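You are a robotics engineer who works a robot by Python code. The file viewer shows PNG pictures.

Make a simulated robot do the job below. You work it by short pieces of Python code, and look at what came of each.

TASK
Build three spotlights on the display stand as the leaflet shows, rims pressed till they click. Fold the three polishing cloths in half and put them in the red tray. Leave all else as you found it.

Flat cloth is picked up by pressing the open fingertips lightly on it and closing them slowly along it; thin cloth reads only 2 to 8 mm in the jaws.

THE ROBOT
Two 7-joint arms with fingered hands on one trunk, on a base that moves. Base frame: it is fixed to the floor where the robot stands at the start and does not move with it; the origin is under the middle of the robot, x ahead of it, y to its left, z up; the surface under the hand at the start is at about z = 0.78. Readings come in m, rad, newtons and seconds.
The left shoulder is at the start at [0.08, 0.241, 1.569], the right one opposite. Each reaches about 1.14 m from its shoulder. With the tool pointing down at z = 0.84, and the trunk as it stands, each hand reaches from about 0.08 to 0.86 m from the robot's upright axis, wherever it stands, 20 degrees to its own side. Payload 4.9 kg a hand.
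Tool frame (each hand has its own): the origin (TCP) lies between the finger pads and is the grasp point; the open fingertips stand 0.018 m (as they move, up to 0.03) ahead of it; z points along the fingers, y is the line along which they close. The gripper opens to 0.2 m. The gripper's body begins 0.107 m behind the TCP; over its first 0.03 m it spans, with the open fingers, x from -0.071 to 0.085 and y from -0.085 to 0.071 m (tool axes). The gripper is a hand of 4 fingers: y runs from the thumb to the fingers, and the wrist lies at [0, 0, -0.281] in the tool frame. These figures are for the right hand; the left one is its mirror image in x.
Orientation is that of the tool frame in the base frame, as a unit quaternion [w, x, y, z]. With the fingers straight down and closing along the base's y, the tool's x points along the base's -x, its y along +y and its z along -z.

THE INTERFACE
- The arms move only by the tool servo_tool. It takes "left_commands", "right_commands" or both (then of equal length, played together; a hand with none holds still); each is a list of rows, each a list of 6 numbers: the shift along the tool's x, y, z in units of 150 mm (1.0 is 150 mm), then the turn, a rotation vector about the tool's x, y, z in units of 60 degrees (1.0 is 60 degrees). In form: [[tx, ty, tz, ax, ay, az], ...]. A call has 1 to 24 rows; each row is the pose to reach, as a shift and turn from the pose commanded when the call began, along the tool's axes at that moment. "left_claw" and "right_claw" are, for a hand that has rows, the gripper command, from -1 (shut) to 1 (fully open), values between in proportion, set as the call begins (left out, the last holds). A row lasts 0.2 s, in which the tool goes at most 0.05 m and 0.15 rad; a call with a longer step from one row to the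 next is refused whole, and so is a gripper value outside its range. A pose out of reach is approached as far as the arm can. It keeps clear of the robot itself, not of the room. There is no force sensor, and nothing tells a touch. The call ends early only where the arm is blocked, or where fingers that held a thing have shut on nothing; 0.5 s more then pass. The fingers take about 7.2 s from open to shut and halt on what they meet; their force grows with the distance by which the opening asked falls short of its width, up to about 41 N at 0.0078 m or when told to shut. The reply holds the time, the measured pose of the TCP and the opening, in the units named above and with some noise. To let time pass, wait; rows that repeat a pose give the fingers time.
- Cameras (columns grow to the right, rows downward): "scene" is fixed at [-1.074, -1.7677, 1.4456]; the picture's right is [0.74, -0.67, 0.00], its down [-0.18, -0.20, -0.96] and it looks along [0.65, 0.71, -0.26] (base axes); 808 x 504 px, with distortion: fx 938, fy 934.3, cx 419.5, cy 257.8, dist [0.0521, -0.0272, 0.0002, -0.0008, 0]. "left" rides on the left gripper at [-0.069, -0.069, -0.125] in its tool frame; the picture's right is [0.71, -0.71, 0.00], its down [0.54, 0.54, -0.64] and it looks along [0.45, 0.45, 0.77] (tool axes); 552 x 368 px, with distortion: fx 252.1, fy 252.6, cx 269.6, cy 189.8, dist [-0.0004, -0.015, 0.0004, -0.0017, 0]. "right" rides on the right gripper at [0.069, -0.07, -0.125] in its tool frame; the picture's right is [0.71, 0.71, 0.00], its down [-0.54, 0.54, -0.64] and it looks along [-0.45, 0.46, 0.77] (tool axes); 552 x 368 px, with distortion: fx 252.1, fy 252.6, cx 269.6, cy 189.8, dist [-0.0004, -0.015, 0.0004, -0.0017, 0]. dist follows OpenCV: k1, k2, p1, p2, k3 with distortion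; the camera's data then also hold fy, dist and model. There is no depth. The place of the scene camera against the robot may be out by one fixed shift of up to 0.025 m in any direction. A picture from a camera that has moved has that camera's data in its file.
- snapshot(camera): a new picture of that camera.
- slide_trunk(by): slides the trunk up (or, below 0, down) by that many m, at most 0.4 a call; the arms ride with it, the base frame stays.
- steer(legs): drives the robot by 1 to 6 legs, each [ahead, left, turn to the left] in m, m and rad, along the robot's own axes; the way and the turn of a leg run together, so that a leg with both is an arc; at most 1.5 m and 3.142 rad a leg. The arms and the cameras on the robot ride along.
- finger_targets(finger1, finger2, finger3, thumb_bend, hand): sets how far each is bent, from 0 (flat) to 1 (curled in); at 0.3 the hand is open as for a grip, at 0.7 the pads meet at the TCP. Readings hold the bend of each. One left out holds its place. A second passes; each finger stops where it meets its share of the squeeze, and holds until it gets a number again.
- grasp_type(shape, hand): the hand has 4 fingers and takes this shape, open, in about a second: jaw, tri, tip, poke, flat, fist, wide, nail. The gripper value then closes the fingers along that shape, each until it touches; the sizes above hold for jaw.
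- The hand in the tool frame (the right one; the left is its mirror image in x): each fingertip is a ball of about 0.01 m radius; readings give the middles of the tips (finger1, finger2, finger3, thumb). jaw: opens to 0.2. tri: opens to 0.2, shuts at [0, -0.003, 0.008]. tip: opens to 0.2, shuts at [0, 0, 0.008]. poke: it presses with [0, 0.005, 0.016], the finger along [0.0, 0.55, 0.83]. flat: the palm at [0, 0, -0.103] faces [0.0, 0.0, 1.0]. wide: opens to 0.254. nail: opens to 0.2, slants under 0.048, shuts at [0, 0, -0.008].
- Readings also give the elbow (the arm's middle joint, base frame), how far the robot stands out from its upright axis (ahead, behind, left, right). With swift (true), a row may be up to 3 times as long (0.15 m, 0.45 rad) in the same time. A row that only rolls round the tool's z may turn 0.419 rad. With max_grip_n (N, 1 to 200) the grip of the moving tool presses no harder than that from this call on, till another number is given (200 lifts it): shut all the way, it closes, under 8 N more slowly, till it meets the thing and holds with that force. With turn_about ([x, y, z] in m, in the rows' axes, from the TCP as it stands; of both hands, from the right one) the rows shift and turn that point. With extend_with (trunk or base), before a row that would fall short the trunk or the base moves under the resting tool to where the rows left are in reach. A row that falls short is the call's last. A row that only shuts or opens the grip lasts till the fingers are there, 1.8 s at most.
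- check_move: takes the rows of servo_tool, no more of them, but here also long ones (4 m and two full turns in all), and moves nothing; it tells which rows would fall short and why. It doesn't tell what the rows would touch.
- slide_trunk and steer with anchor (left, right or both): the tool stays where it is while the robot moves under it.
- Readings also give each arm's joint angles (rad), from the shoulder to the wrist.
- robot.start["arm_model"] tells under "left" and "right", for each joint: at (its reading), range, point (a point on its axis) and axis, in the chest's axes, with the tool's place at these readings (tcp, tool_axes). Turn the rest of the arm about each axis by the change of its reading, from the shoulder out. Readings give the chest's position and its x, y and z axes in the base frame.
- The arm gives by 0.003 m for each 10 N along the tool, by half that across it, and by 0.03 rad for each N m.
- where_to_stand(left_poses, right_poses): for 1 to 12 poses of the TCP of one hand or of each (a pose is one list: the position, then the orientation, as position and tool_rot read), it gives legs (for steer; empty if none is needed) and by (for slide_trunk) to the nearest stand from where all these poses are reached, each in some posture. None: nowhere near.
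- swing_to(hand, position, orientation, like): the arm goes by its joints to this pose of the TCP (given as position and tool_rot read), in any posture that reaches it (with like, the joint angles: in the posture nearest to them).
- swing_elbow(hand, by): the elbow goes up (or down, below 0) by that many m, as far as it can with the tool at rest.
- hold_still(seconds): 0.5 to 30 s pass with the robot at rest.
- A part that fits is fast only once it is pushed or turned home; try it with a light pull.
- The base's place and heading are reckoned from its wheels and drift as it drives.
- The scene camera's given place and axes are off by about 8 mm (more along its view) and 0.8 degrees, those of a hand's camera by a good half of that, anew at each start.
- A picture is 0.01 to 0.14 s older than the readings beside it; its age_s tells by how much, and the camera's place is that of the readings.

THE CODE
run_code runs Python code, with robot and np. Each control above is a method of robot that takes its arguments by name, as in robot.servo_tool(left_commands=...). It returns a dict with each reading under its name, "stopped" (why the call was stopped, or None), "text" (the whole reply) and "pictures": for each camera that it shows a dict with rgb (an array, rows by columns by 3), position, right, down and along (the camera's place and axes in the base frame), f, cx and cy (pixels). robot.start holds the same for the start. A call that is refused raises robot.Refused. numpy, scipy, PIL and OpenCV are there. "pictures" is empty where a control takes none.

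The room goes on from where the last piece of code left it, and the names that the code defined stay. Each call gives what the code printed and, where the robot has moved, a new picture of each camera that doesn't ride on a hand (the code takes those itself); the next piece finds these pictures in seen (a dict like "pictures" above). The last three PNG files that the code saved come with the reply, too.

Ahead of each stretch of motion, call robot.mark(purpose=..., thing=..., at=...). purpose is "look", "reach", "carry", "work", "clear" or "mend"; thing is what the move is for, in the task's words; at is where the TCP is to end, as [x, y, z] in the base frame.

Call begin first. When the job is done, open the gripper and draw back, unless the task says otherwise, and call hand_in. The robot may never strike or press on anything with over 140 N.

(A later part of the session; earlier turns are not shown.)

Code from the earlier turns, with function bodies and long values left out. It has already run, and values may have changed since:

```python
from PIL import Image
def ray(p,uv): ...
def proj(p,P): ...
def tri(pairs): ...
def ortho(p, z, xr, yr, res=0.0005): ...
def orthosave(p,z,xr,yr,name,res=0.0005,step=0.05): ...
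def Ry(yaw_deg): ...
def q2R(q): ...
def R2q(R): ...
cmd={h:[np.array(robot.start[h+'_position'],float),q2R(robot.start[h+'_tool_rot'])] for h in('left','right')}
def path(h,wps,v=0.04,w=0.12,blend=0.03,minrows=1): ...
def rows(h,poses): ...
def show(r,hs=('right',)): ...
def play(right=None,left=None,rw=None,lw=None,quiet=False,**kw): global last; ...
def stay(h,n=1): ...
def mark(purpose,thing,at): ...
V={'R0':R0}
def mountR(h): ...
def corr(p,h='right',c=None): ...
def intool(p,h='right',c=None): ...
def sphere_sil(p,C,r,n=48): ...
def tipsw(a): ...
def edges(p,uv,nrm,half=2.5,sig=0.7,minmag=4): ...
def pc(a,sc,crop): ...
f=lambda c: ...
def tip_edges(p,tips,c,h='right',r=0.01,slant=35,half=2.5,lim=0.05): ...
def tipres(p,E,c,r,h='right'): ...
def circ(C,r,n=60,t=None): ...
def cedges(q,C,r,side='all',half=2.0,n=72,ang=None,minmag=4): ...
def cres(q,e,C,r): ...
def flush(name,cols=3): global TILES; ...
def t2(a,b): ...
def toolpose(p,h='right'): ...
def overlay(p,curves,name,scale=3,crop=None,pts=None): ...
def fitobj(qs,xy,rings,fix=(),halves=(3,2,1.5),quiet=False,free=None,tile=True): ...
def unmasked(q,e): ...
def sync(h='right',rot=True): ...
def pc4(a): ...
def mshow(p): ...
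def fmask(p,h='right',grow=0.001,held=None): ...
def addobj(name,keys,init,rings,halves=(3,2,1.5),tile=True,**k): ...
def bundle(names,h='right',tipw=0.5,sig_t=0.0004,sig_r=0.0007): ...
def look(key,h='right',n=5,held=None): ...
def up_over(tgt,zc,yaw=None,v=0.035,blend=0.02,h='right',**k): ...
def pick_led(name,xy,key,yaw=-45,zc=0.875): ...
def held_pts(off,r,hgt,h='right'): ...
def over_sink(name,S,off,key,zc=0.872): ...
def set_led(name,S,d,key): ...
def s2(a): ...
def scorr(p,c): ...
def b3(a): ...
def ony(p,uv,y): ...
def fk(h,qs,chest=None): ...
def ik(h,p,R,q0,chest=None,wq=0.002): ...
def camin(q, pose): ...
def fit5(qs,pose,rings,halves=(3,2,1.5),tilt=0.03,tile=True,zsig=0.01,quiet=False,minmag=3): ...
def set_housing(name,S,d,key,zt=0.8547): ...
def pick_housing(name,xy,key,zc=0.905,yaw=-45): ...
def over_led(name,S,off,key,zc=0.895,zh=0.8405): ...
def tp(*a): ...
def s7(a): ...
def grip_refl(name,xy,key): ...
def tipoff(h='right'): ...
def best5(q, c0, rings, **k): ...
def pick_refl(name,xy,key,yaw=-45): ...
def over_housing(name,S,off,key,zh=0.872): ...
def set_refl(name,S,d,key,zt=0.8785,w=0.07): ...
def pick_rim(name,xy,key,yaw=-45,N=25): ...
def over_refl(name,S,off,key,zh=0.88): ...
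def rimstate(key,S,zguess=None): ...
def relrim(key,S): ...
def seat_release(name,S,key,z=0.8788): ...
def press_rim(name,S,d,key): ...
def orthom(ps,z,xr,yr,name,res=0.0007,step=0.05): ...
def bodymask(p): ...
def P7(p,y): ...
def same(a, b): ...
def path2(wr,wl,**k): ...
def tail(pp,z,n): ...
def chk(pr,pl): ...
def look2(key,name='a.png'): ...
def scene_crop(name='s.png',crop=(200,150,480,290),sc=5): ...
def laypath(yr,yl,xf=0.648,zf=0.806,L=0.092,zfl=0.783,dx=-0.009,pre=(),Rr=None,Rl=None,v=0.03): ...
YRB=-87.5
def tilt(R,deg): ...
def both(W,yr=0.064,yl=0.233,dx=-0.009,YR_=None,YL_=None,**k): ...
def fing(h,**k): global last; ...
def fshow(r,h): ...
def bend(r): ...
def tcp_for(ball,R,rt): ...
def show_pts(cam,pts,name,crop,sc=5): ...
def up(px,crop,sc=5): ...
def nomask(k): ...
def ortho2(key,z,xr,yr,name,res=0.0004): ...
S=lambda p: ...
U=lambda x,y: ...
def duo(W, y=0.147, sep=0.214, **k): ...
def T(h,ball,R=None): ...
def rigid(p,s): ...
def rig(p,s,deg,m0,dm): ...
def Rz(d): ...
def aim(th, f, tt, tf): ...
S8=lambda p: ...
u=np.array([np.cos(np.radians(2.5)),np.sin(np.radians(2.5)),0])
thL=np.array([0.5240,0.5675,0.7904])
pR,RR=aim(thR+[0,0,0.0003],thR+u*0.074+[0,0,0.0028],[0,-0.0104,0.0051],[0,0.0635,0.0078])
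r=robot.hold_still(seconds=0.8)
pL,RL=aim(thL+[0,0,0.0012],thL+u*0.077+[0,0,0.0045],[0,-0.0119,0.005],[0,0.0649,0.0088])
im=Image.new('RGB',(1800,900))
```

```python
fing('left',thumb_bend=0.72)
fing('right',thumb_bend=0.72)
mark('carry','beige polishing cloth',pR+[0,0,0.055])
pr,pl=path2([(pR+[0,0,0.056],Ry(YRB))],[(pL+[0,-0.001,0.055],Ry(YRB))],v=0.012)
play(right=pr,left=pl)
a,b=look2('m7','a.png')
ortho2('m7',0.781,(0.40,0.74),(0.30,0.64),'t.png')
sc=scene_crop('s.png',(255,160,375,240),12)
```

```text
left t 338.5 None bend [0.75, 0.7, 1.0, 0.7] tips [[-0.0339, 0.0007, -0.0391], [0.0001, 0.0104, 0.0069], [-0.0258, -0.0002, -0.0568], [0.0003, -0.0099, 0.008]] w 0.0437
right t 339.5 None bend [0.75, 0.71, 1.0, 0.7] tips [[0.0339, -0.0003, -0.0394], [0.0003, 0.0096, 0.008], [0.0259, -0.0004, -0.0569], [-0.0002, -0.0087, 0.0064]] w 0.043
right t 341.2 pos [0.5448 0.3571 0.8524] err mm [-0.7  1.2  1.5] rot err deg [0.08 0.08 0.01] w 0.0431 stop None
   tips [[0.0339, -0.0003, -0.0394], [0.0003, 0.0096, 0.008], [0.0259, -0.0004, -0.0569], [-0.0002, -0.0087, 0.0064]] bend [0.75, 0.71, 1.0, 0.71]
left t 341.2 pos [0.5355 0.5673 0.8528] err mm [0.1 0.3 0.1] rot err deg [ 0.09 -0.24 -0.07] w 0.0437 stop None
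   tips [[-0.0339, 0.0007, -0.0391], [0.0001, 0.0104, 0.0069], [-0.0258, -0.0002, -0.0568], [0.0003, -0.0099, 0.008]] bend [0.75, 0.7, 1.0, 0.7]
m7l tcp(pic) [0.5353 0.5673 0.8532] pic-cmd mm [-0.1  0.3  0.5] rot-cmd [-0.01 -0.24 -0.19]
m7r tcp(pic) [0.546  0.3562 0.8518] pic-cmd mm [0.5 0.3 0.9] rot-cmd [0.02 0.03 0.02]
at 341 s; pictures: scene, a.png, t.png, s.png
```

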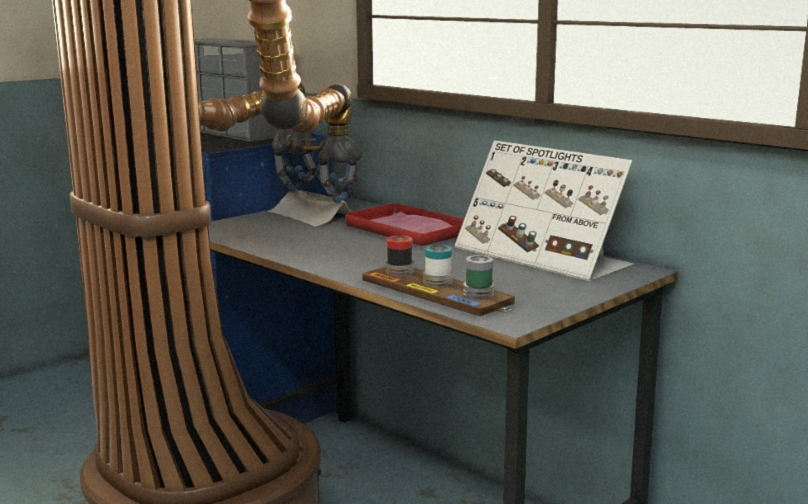

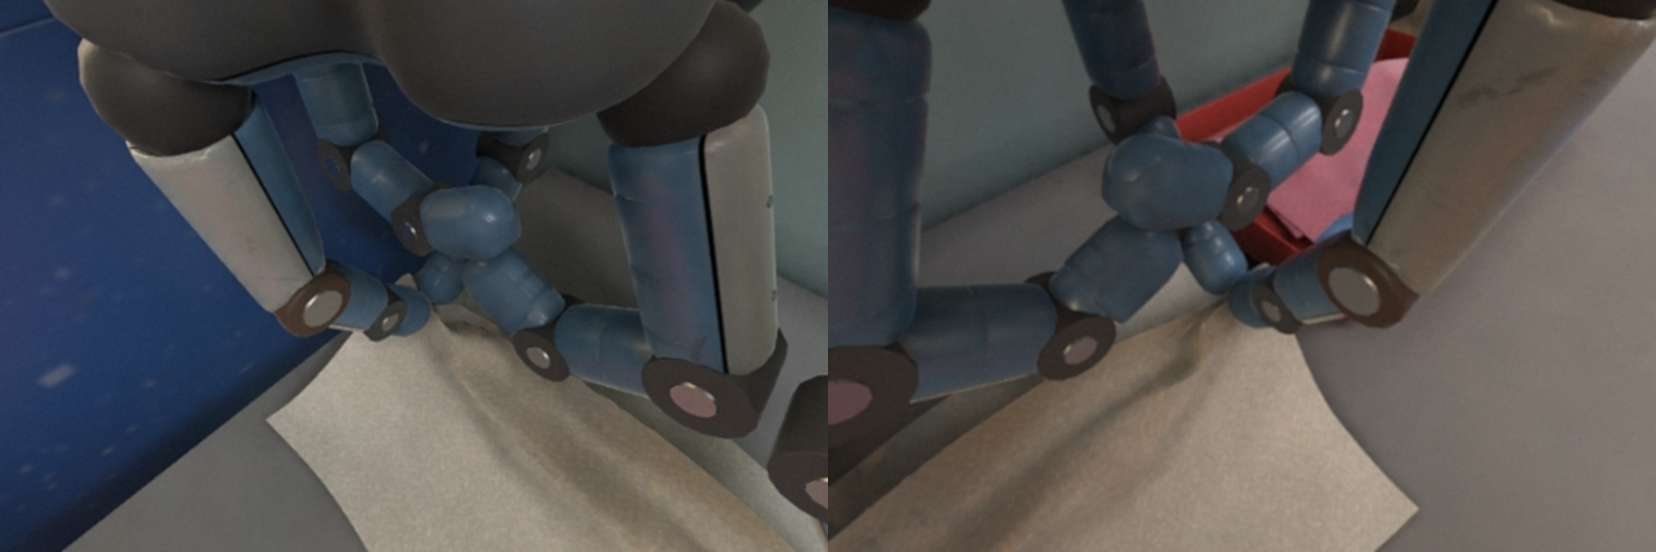

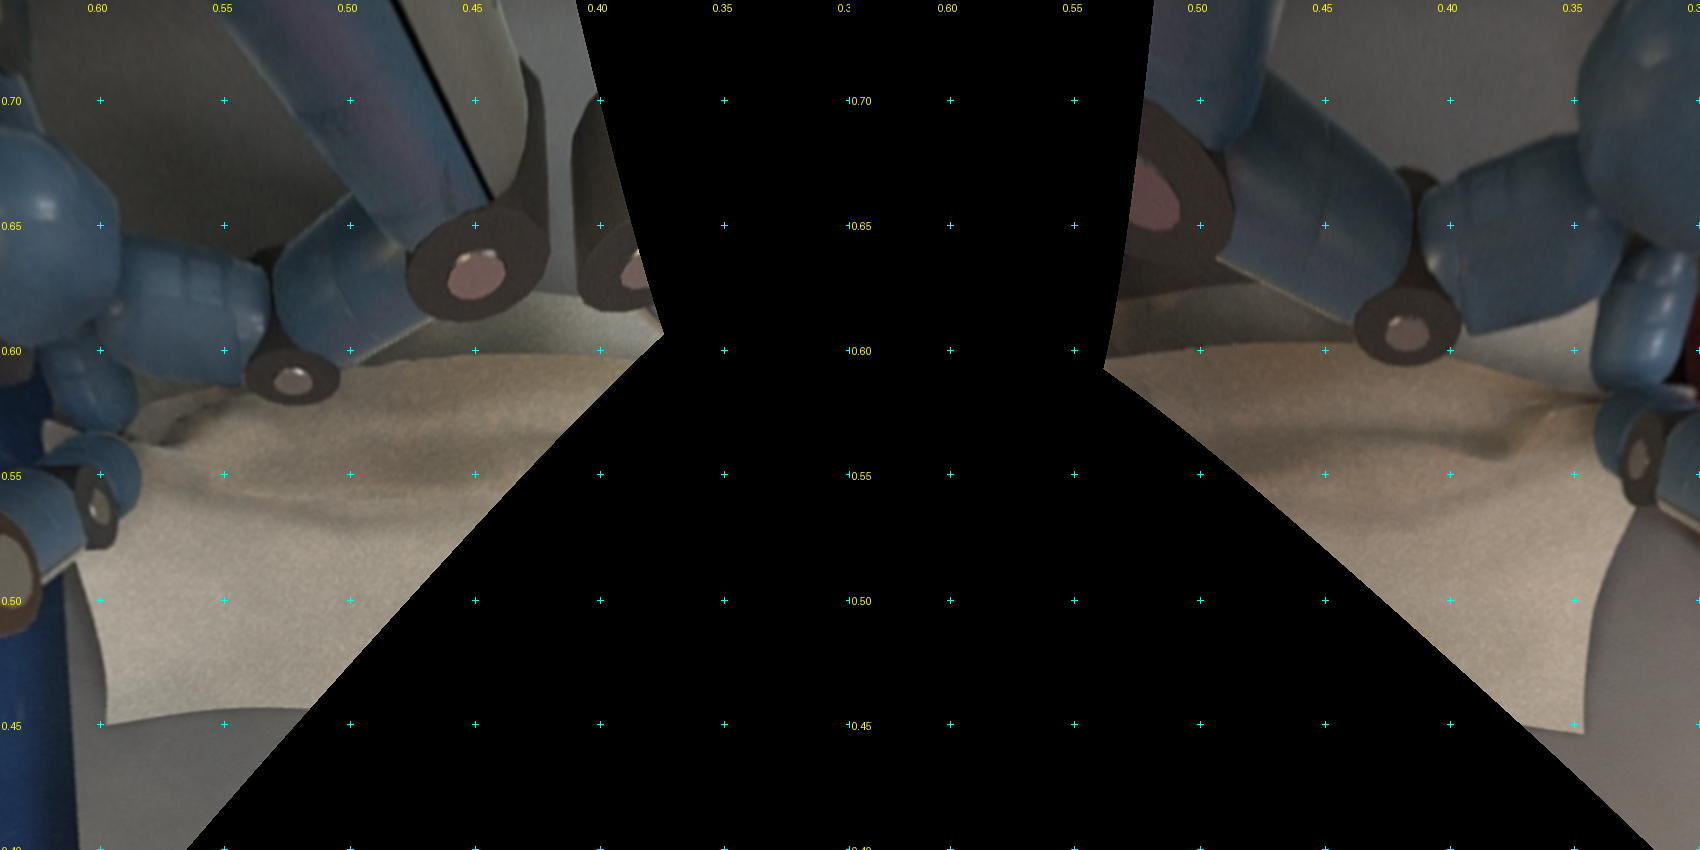

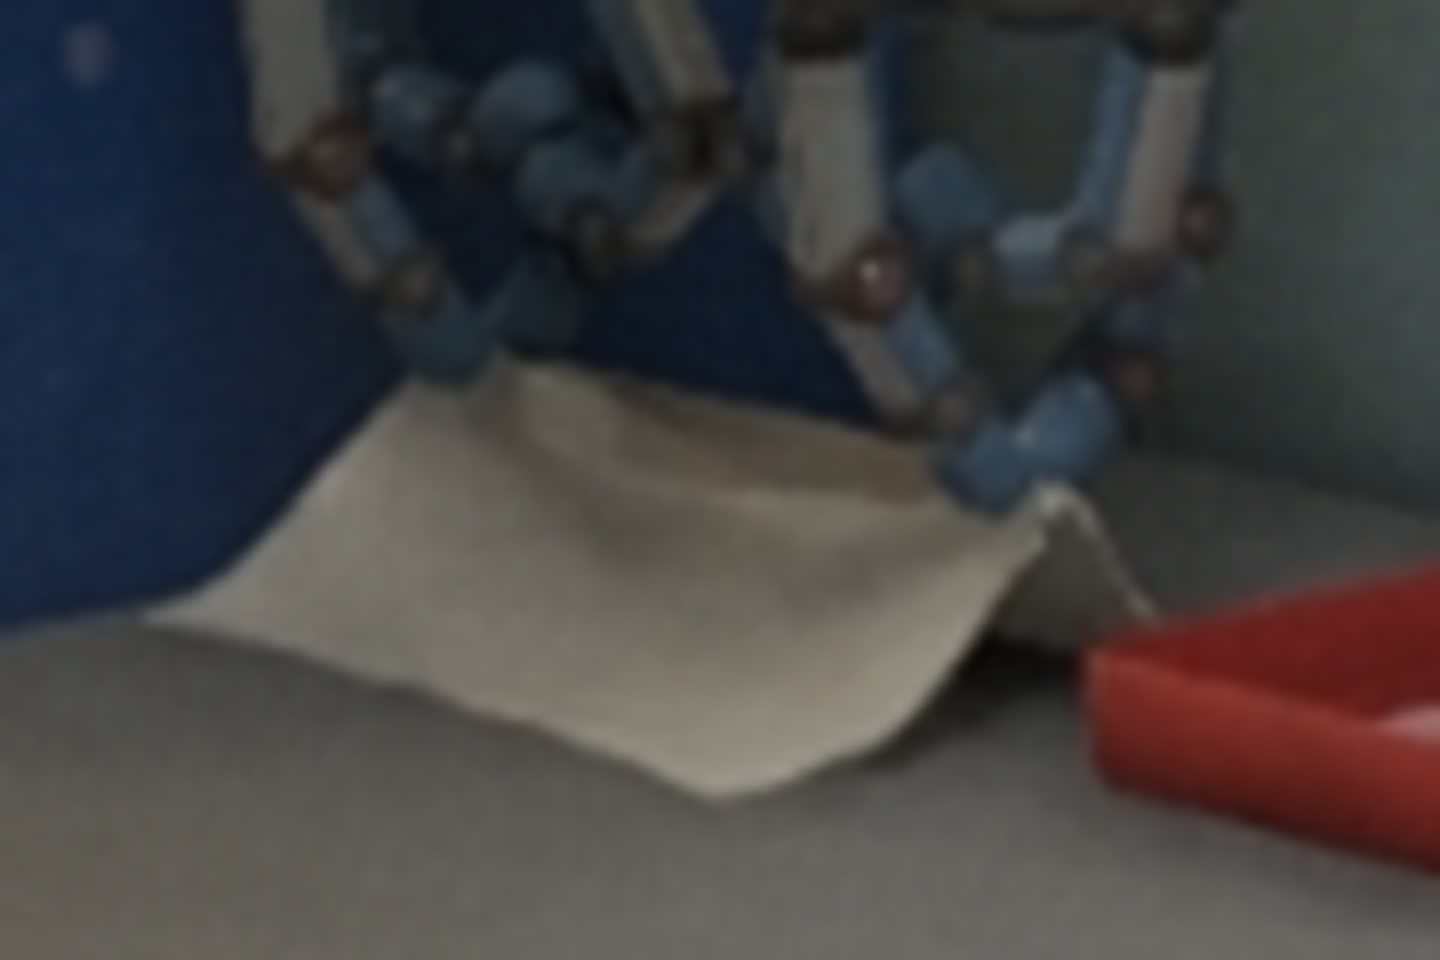

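```python
mark('carry','beige polishing cloth',[0.56,0.335,0.955])
pr,pl=path2([([0.547,0.353,0.915],None),([0.56,0.335,0.955],None)],[([0.537,0.565,0.916],None),([0.55,0.548,0.956],None)],v=0.018)
chk(pr,pl);play(right=pr,left=pl)
a,b=look2('m8','a.png')
sc=scene_crop('s.png',(275,160,375,240),12)
```

```text
every row is in reach
left fingertips at the last pose, as now bent (base frame): [[0.551, 0.514, 0.995], [0.56, 0.548, 0.949], [0.551, 0.522, 1.013], [0.54, 0.548, 0.948]]
right fingertips at the last pose, as now bent (base frame): [[0.557, 0.37, 0.995], [0.568, 0.336, 0.949], [0.558, 0.362, 1.013], [0.55, 0.336, 0.949]]
right t 343.1 pos [0.5594 0.3359 0.9565] err mm [-0.6  0.9  1.5] rot err deg [0.08 0.08 0.01] w 0.0431 stop None
   tips [[0.0339, -0.0003, -0.0394], [0.0003, 0.0096, 0.008], [0.0259, -0.0004, -0.0569], [-0.0002, -0.0087, 0.0064]] bend [0.75, 0.71, 1.0, 0.71]
left t 343.1 pos [0.5495 0.5486 0.9564] err mm [-0.5  0.6  0.4] rot err deg [ 0.17 -0.32 -0.07] w 0.0437 stop None
   tips [[-0.0339, 0.0007, -0.0391], [0.0001, 0.0104, 0.0069], [-0.0258, -0.0002, -0.0568], [0.0003, -0.0099, 0.008]] bend [0.75, 0.7, 1.0, 0.7]
m8l tcp(pic) [0.5495 0.5482 0.9564] pic-cmd mm [-0.5  0.2  0.4] rot-cmd [-0.   -0.24 -0.18]
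m8r tcp(pic) [0.5607 0.335  0.9559] pic-cmd mm [0.7 0.  0.9] rot-cmd [0.   0.04 0.  ]
at 345 s; pictures: scene, a.png, s.png
```

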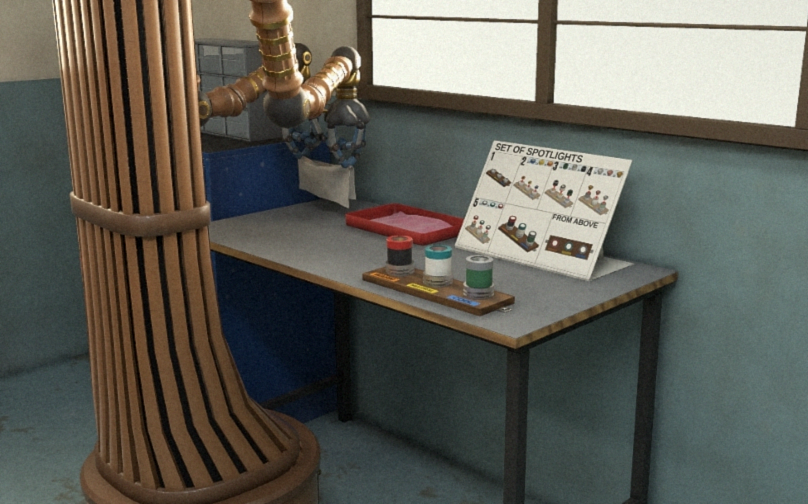

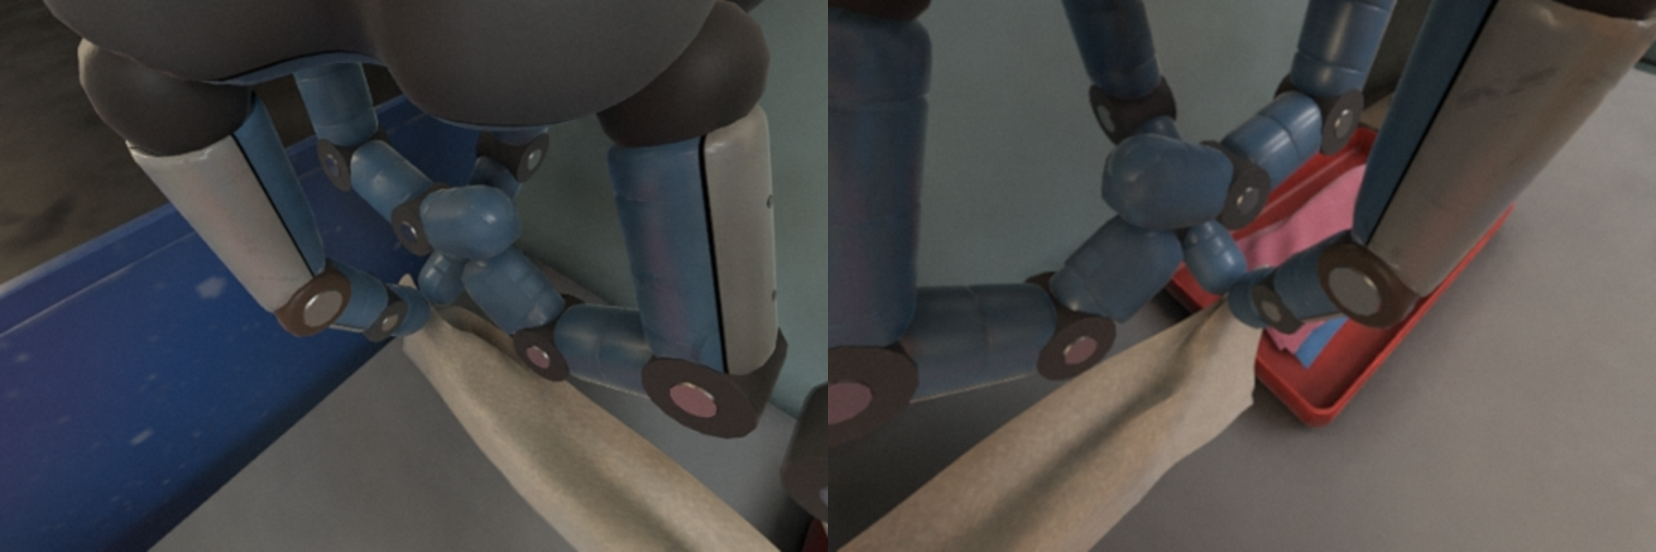

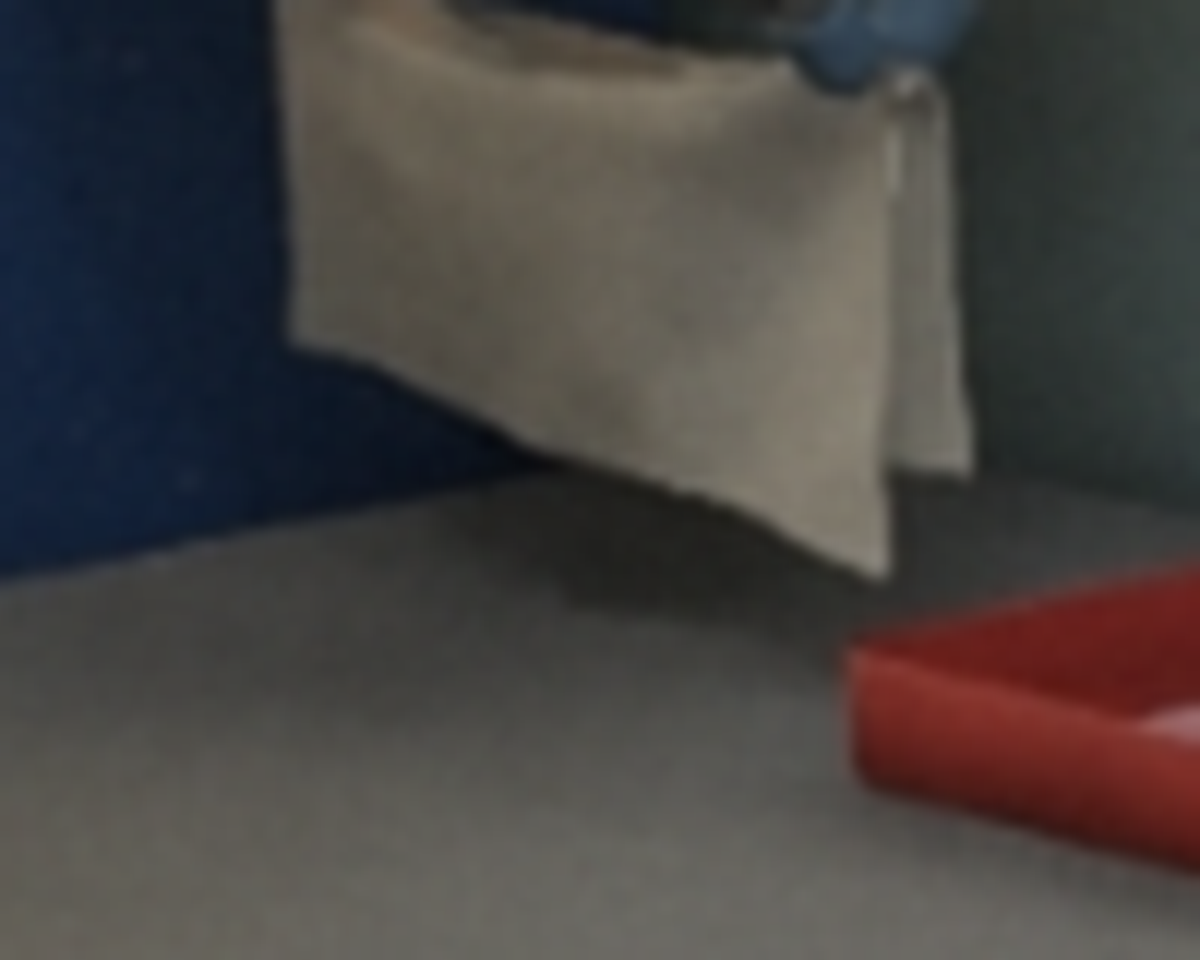

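```python
S12=lambda p: pc(p,12,(275,160))
print('nearR',tri([(b,U(1252-828,402)),(sc,S12((885,582)))]))
print('nearL',tri([(a,U(404,343)),(sc,S12((290,347)))]))
d=ray(sc,S12((972,475)))[0];o=sc['position'];print('farR',[np.round(o+d*(y-o[1])/d[1],3) for y in (0.31,0.32,0.33)])
im=Image.new('RGB',(1800,900))
for i,(k,c) in enumerate((('m8l',(230,160,430,360)),('m8r',(130,150,330,350)))):
    im.paste(Image.fromarray(V[k]['rgb']).rotate(180).crop(c).resize((900,900),Image.BICUBIC),(900*i,0))
im.save('b.png')
W=[(0.60,0.958,-4,0.33),(0.665,0.955,-8,0.16),(0.678,0.935,-8),(0.665,0.91,-8),(0.62,0.865,-8),(0.575,0.826,-8)]
chk(*duo(W,sep=0.213,y=0.149,v=0.025,blend=0.02))
```

```text
nearR (array([0.55856387, 0.33012406, 0.81986148]), [array([0.2, 1.4]), array([-0.4,  0.2])])
nearL (array([0.56458306, 0.58332267, 0.83854883]), [array([-1.3,  0.2]), array([-0.5,  0. ])])
farR [array([0.572, 0.31 , 0.848]), array([0.58 , 0.32 , 0.845]), array([0.587, 0.33 , 0.842])]
every row is in reach
left fingertips at the last pose, as now bent (base frame): [[0.566, 0.221, 0.865], [0.58, 0.256, 0.821], [0.563, 0.229, 0.883], [0.561, 0.255, 0.818]]
right fingertips at the last pose, as now bent (base frame): [[0.572, 0.077, 0.866], [0.59, 0.044, 0.822], [0.57, 0.069, 0.884], [0.572, 0.043, 0.819]]
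at 345 s; pictures: scene, b.png
```

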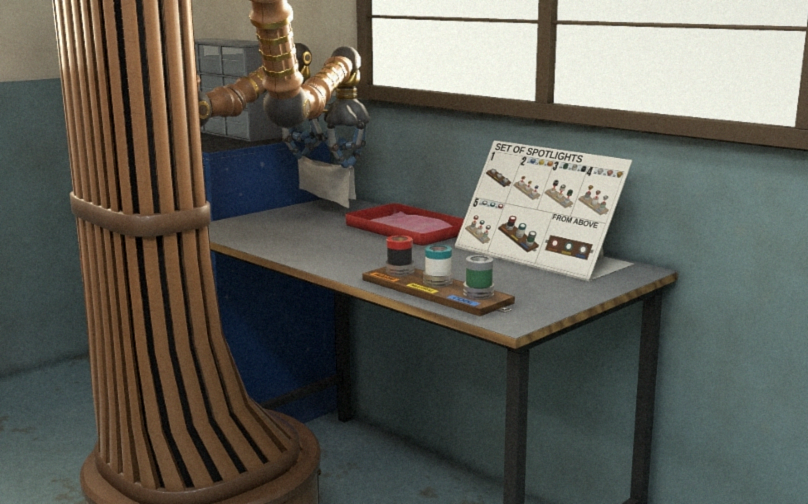

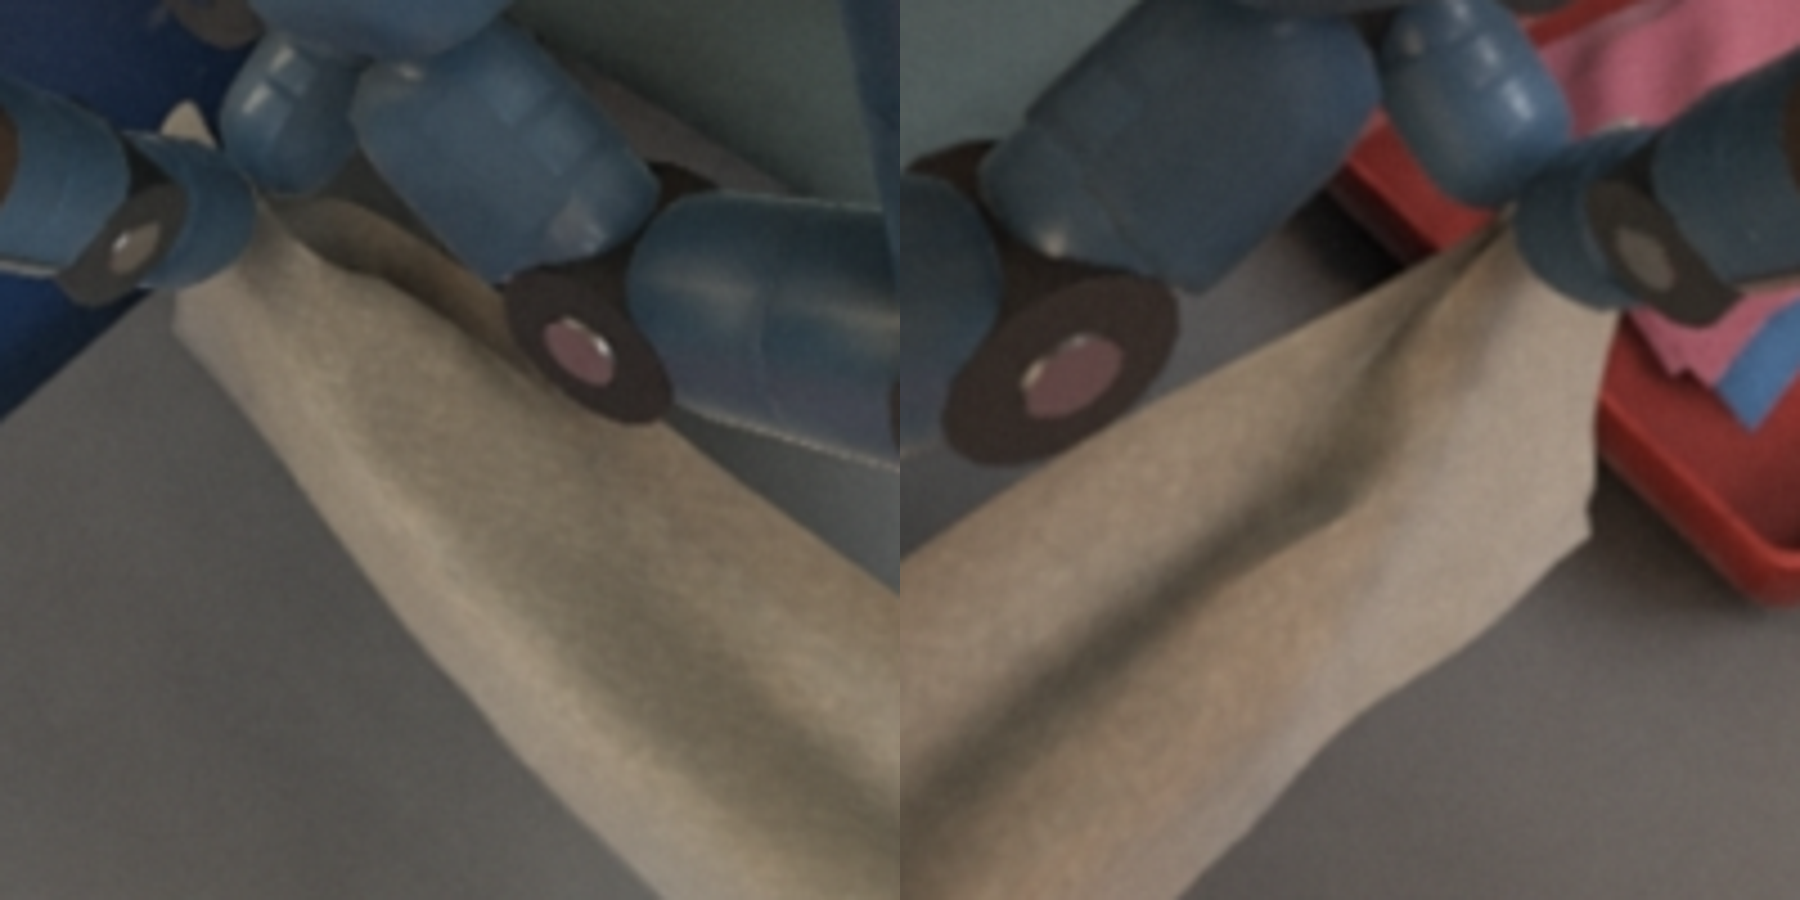

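```python
print(cmd['right'][0],cmd['left'][0])
look2('z0','z0.png')
scene_crop('z0s.png',(250,110,520,270),5)
```

```text
[0.56  0.335 0.955] [0.55  0.548 0.956]
z0l tcp(pic) [0.5498 0.5481 0.9564] pic-cmd mm [-0.2  0.1  0.4] rot-cmd [-0.01 -0.24 -0.18]
z0r tcp(pic) [0.5607 0.335  0.9559] pic-cmd mm [0.7 0.  0.9] rot-cmd [0.   0.04 0.  ]
at 345 s; pictures: z0.png, z0s.png
```

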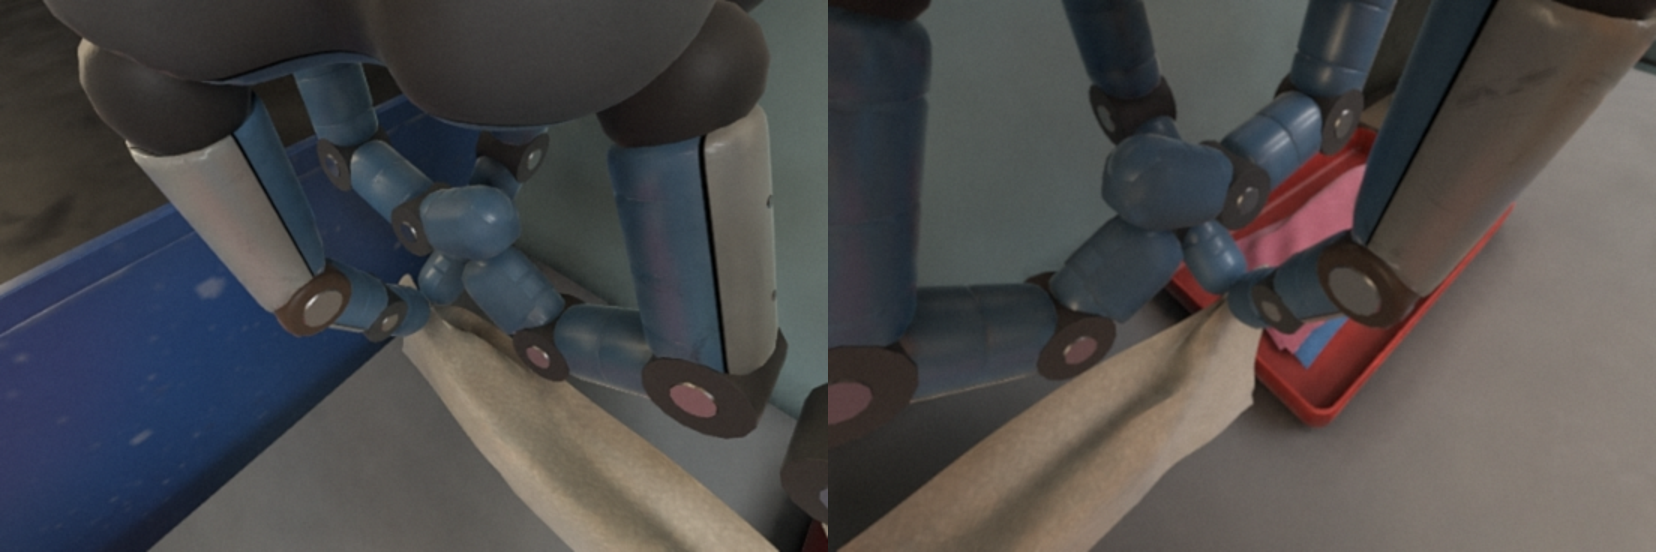

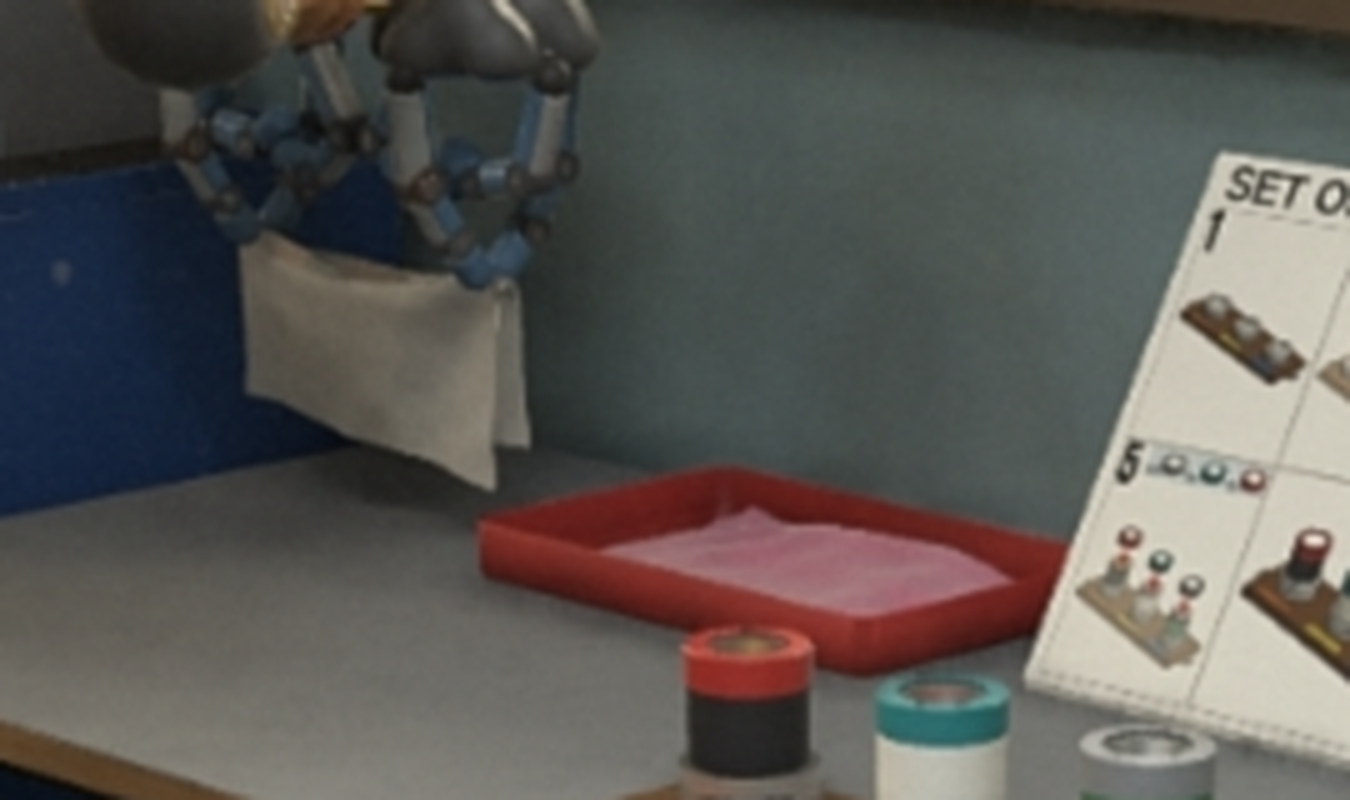

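```python
mark('carry','beige polishing cloth',[0.684,0.038,0.94])
W=[(0.60,0.962,-4,0.33),(0.665,0.96,-8,0.165),(0.680,0.943,-8)]
pr,pl=duo(W,sep=0.213,y=0.144,v=0.03,blend=0.02)
print(len(pr))
play(right=pr,left=pl)
look2('z1','z1.png')
scene_crop('z1s.png',(335,135,495,255),8)
```

```text
13
right t 348.5 pos [0.6849 0.0385 0.9439] err mm [-0.7  1.   0.9] rot err deg [-0.11  0.13 -0.  ] w 0.0431 stop None
   tips [[0.0339, -0.0003, -0.0394], [0.0003, 0.0096, 0.008], [0.0259, -0.0004, -0.0569], [-0.0002, -0.0087, 0.0064]] bend [0.75, 0.71, 1.0, 0.71]
left t 348.5 pos [0.6747 0.2513 0.9434] err mm [ 0.3  0.8 -0.6] rot err deg [-0.13 -0.03  0.32] w 0.0437 stop None
   tips [[-0.0339, 0.0007, -0.0391], [-0.0006, 0.0102, 0.0065], [-0.0258, -0.0002, -0.0568], [0.0003, -0.0099, 0.008]] bend [0.75, 0.7, 1.0, 0.7]
z1l tcp(pic) [0.6744 0.2512 0.9437] pic-cmd mm [ 0.   0.7 -0.3] rot-cmd [-0.21  0.03  0.25]
z1r tcp(pic) [0.686  0.0376 0.9433] pic-cmd mm [0.4 0.1 0.3] rot-cmd [-0.07  0.07 -0.03]
at 349 s; pictures: scene, z1.png, z1s.png
```

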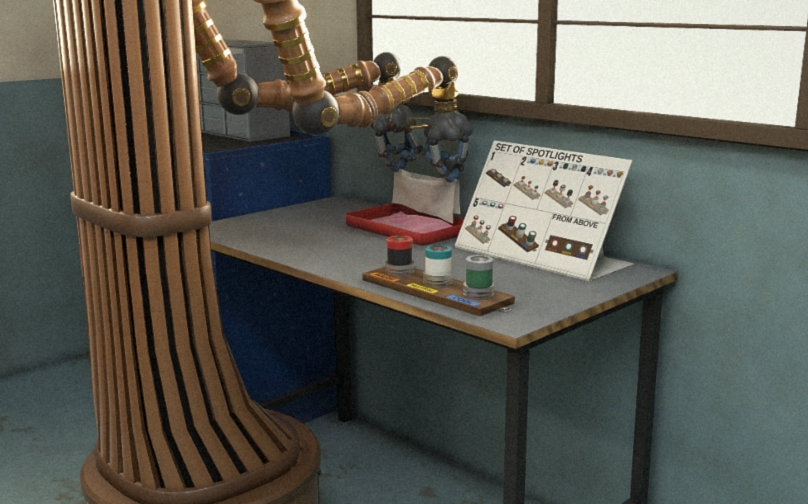

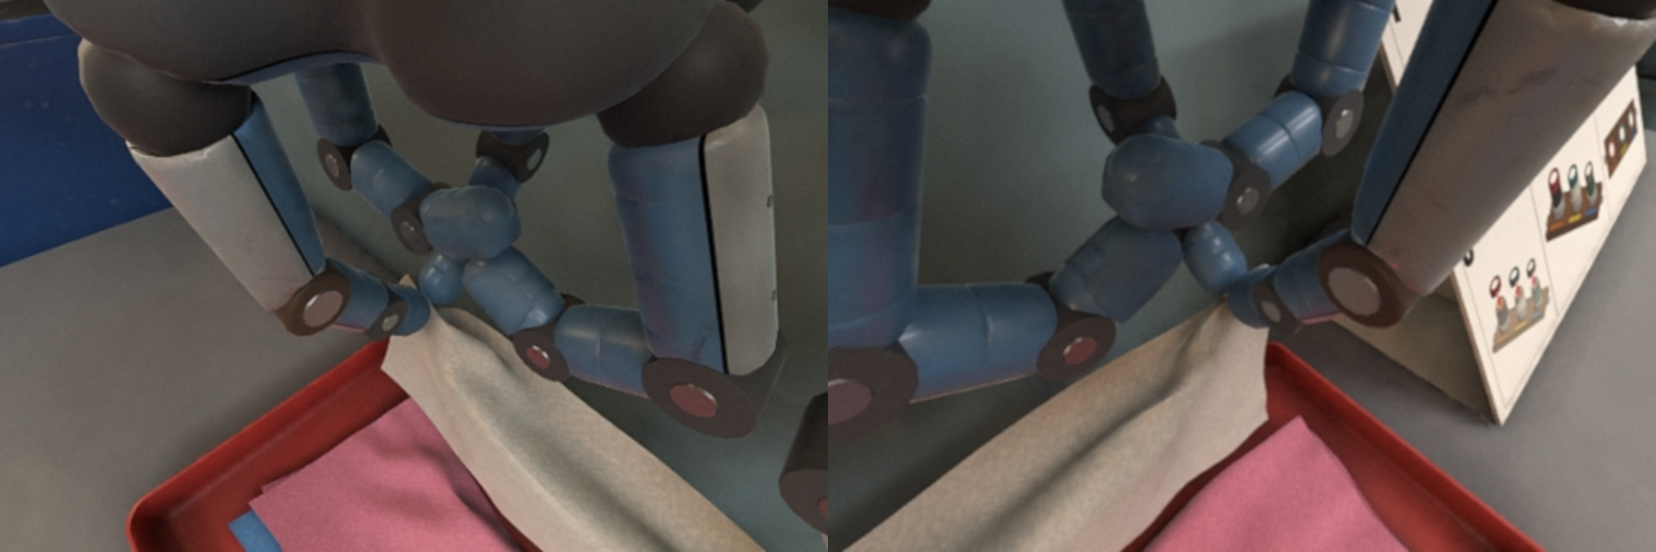

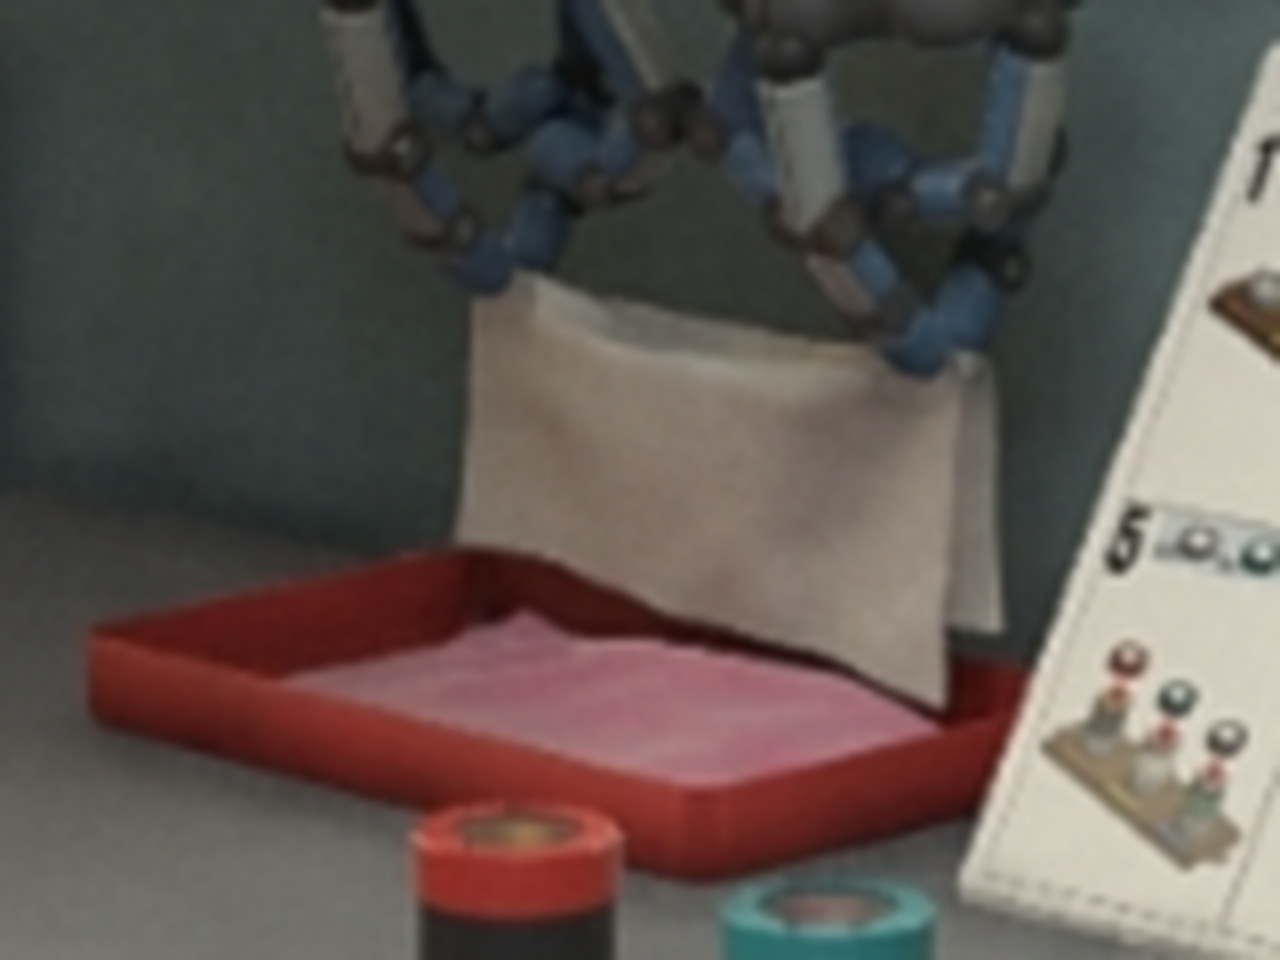

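```python
mark('carry','beige polishing cloth',[0.603,0.038,0.852])
W=[(0.670,0.932,-8),(0.658,0.913,-8),(0.598,0.852,-8)]
pr,pl=duo(W,sep=0.213,y=0.144,v=0.012,blend=0.01)
print(len(pr))
play(right=pr,left=pl)
look2('z2','z2.png')
scene_crop('z2s.png',(335,150,495,260),8)
ortho2('z2',0.80,(0.50,0.73),(-0.03,0.33),'z2o.png')
```

```text
12
right t 352.0 pos [0.6027 0.0385 0.8529] err mm [-0.9  1.   0.9] rot err deg [0.05 0.14 0.01] w 0.0431 stop None
   tips [[0.0339, -0.0003, -0.0394], [0.0003, 0.0096, 0.008], [0.0259, -0.0004, -0.0569], [-0.0002, -0.0087, 0.0064]] bend [0.75, 0.71, 1.0, 0.71]
left t 352.0 pos [0.5926 0.2509 0.8528] err mm [ 0.2  0.4 -0.2] rot err deg [-0.13 -0.04  0.24] w 0.0437 stop None
   tips [[-0.0339, 0.0007, -0.0391], [-0.0006, 0.0102, 0.0065], [-0.0258, -0.0002, -0.0568], [0.0003, -0.0099, 0.008]] bend [0.75, 0.7, 1.0, 0.7]
z2l tcp(pic) [0.5925 0.251  0.8531] pic-cmd mm [0.1 0.5 0.1] rot-cmd [-0.2   0.02  0.23]
z2r tcp(pic) [0.6038 0.0375 0.8524] pic-cmd mm [ 0.2 -0.   0.4] rot-cmd [-0.09  0.07 -0.02]
at 352 s; pictures: scene, z2.png, z2s.png, z2o.png
```

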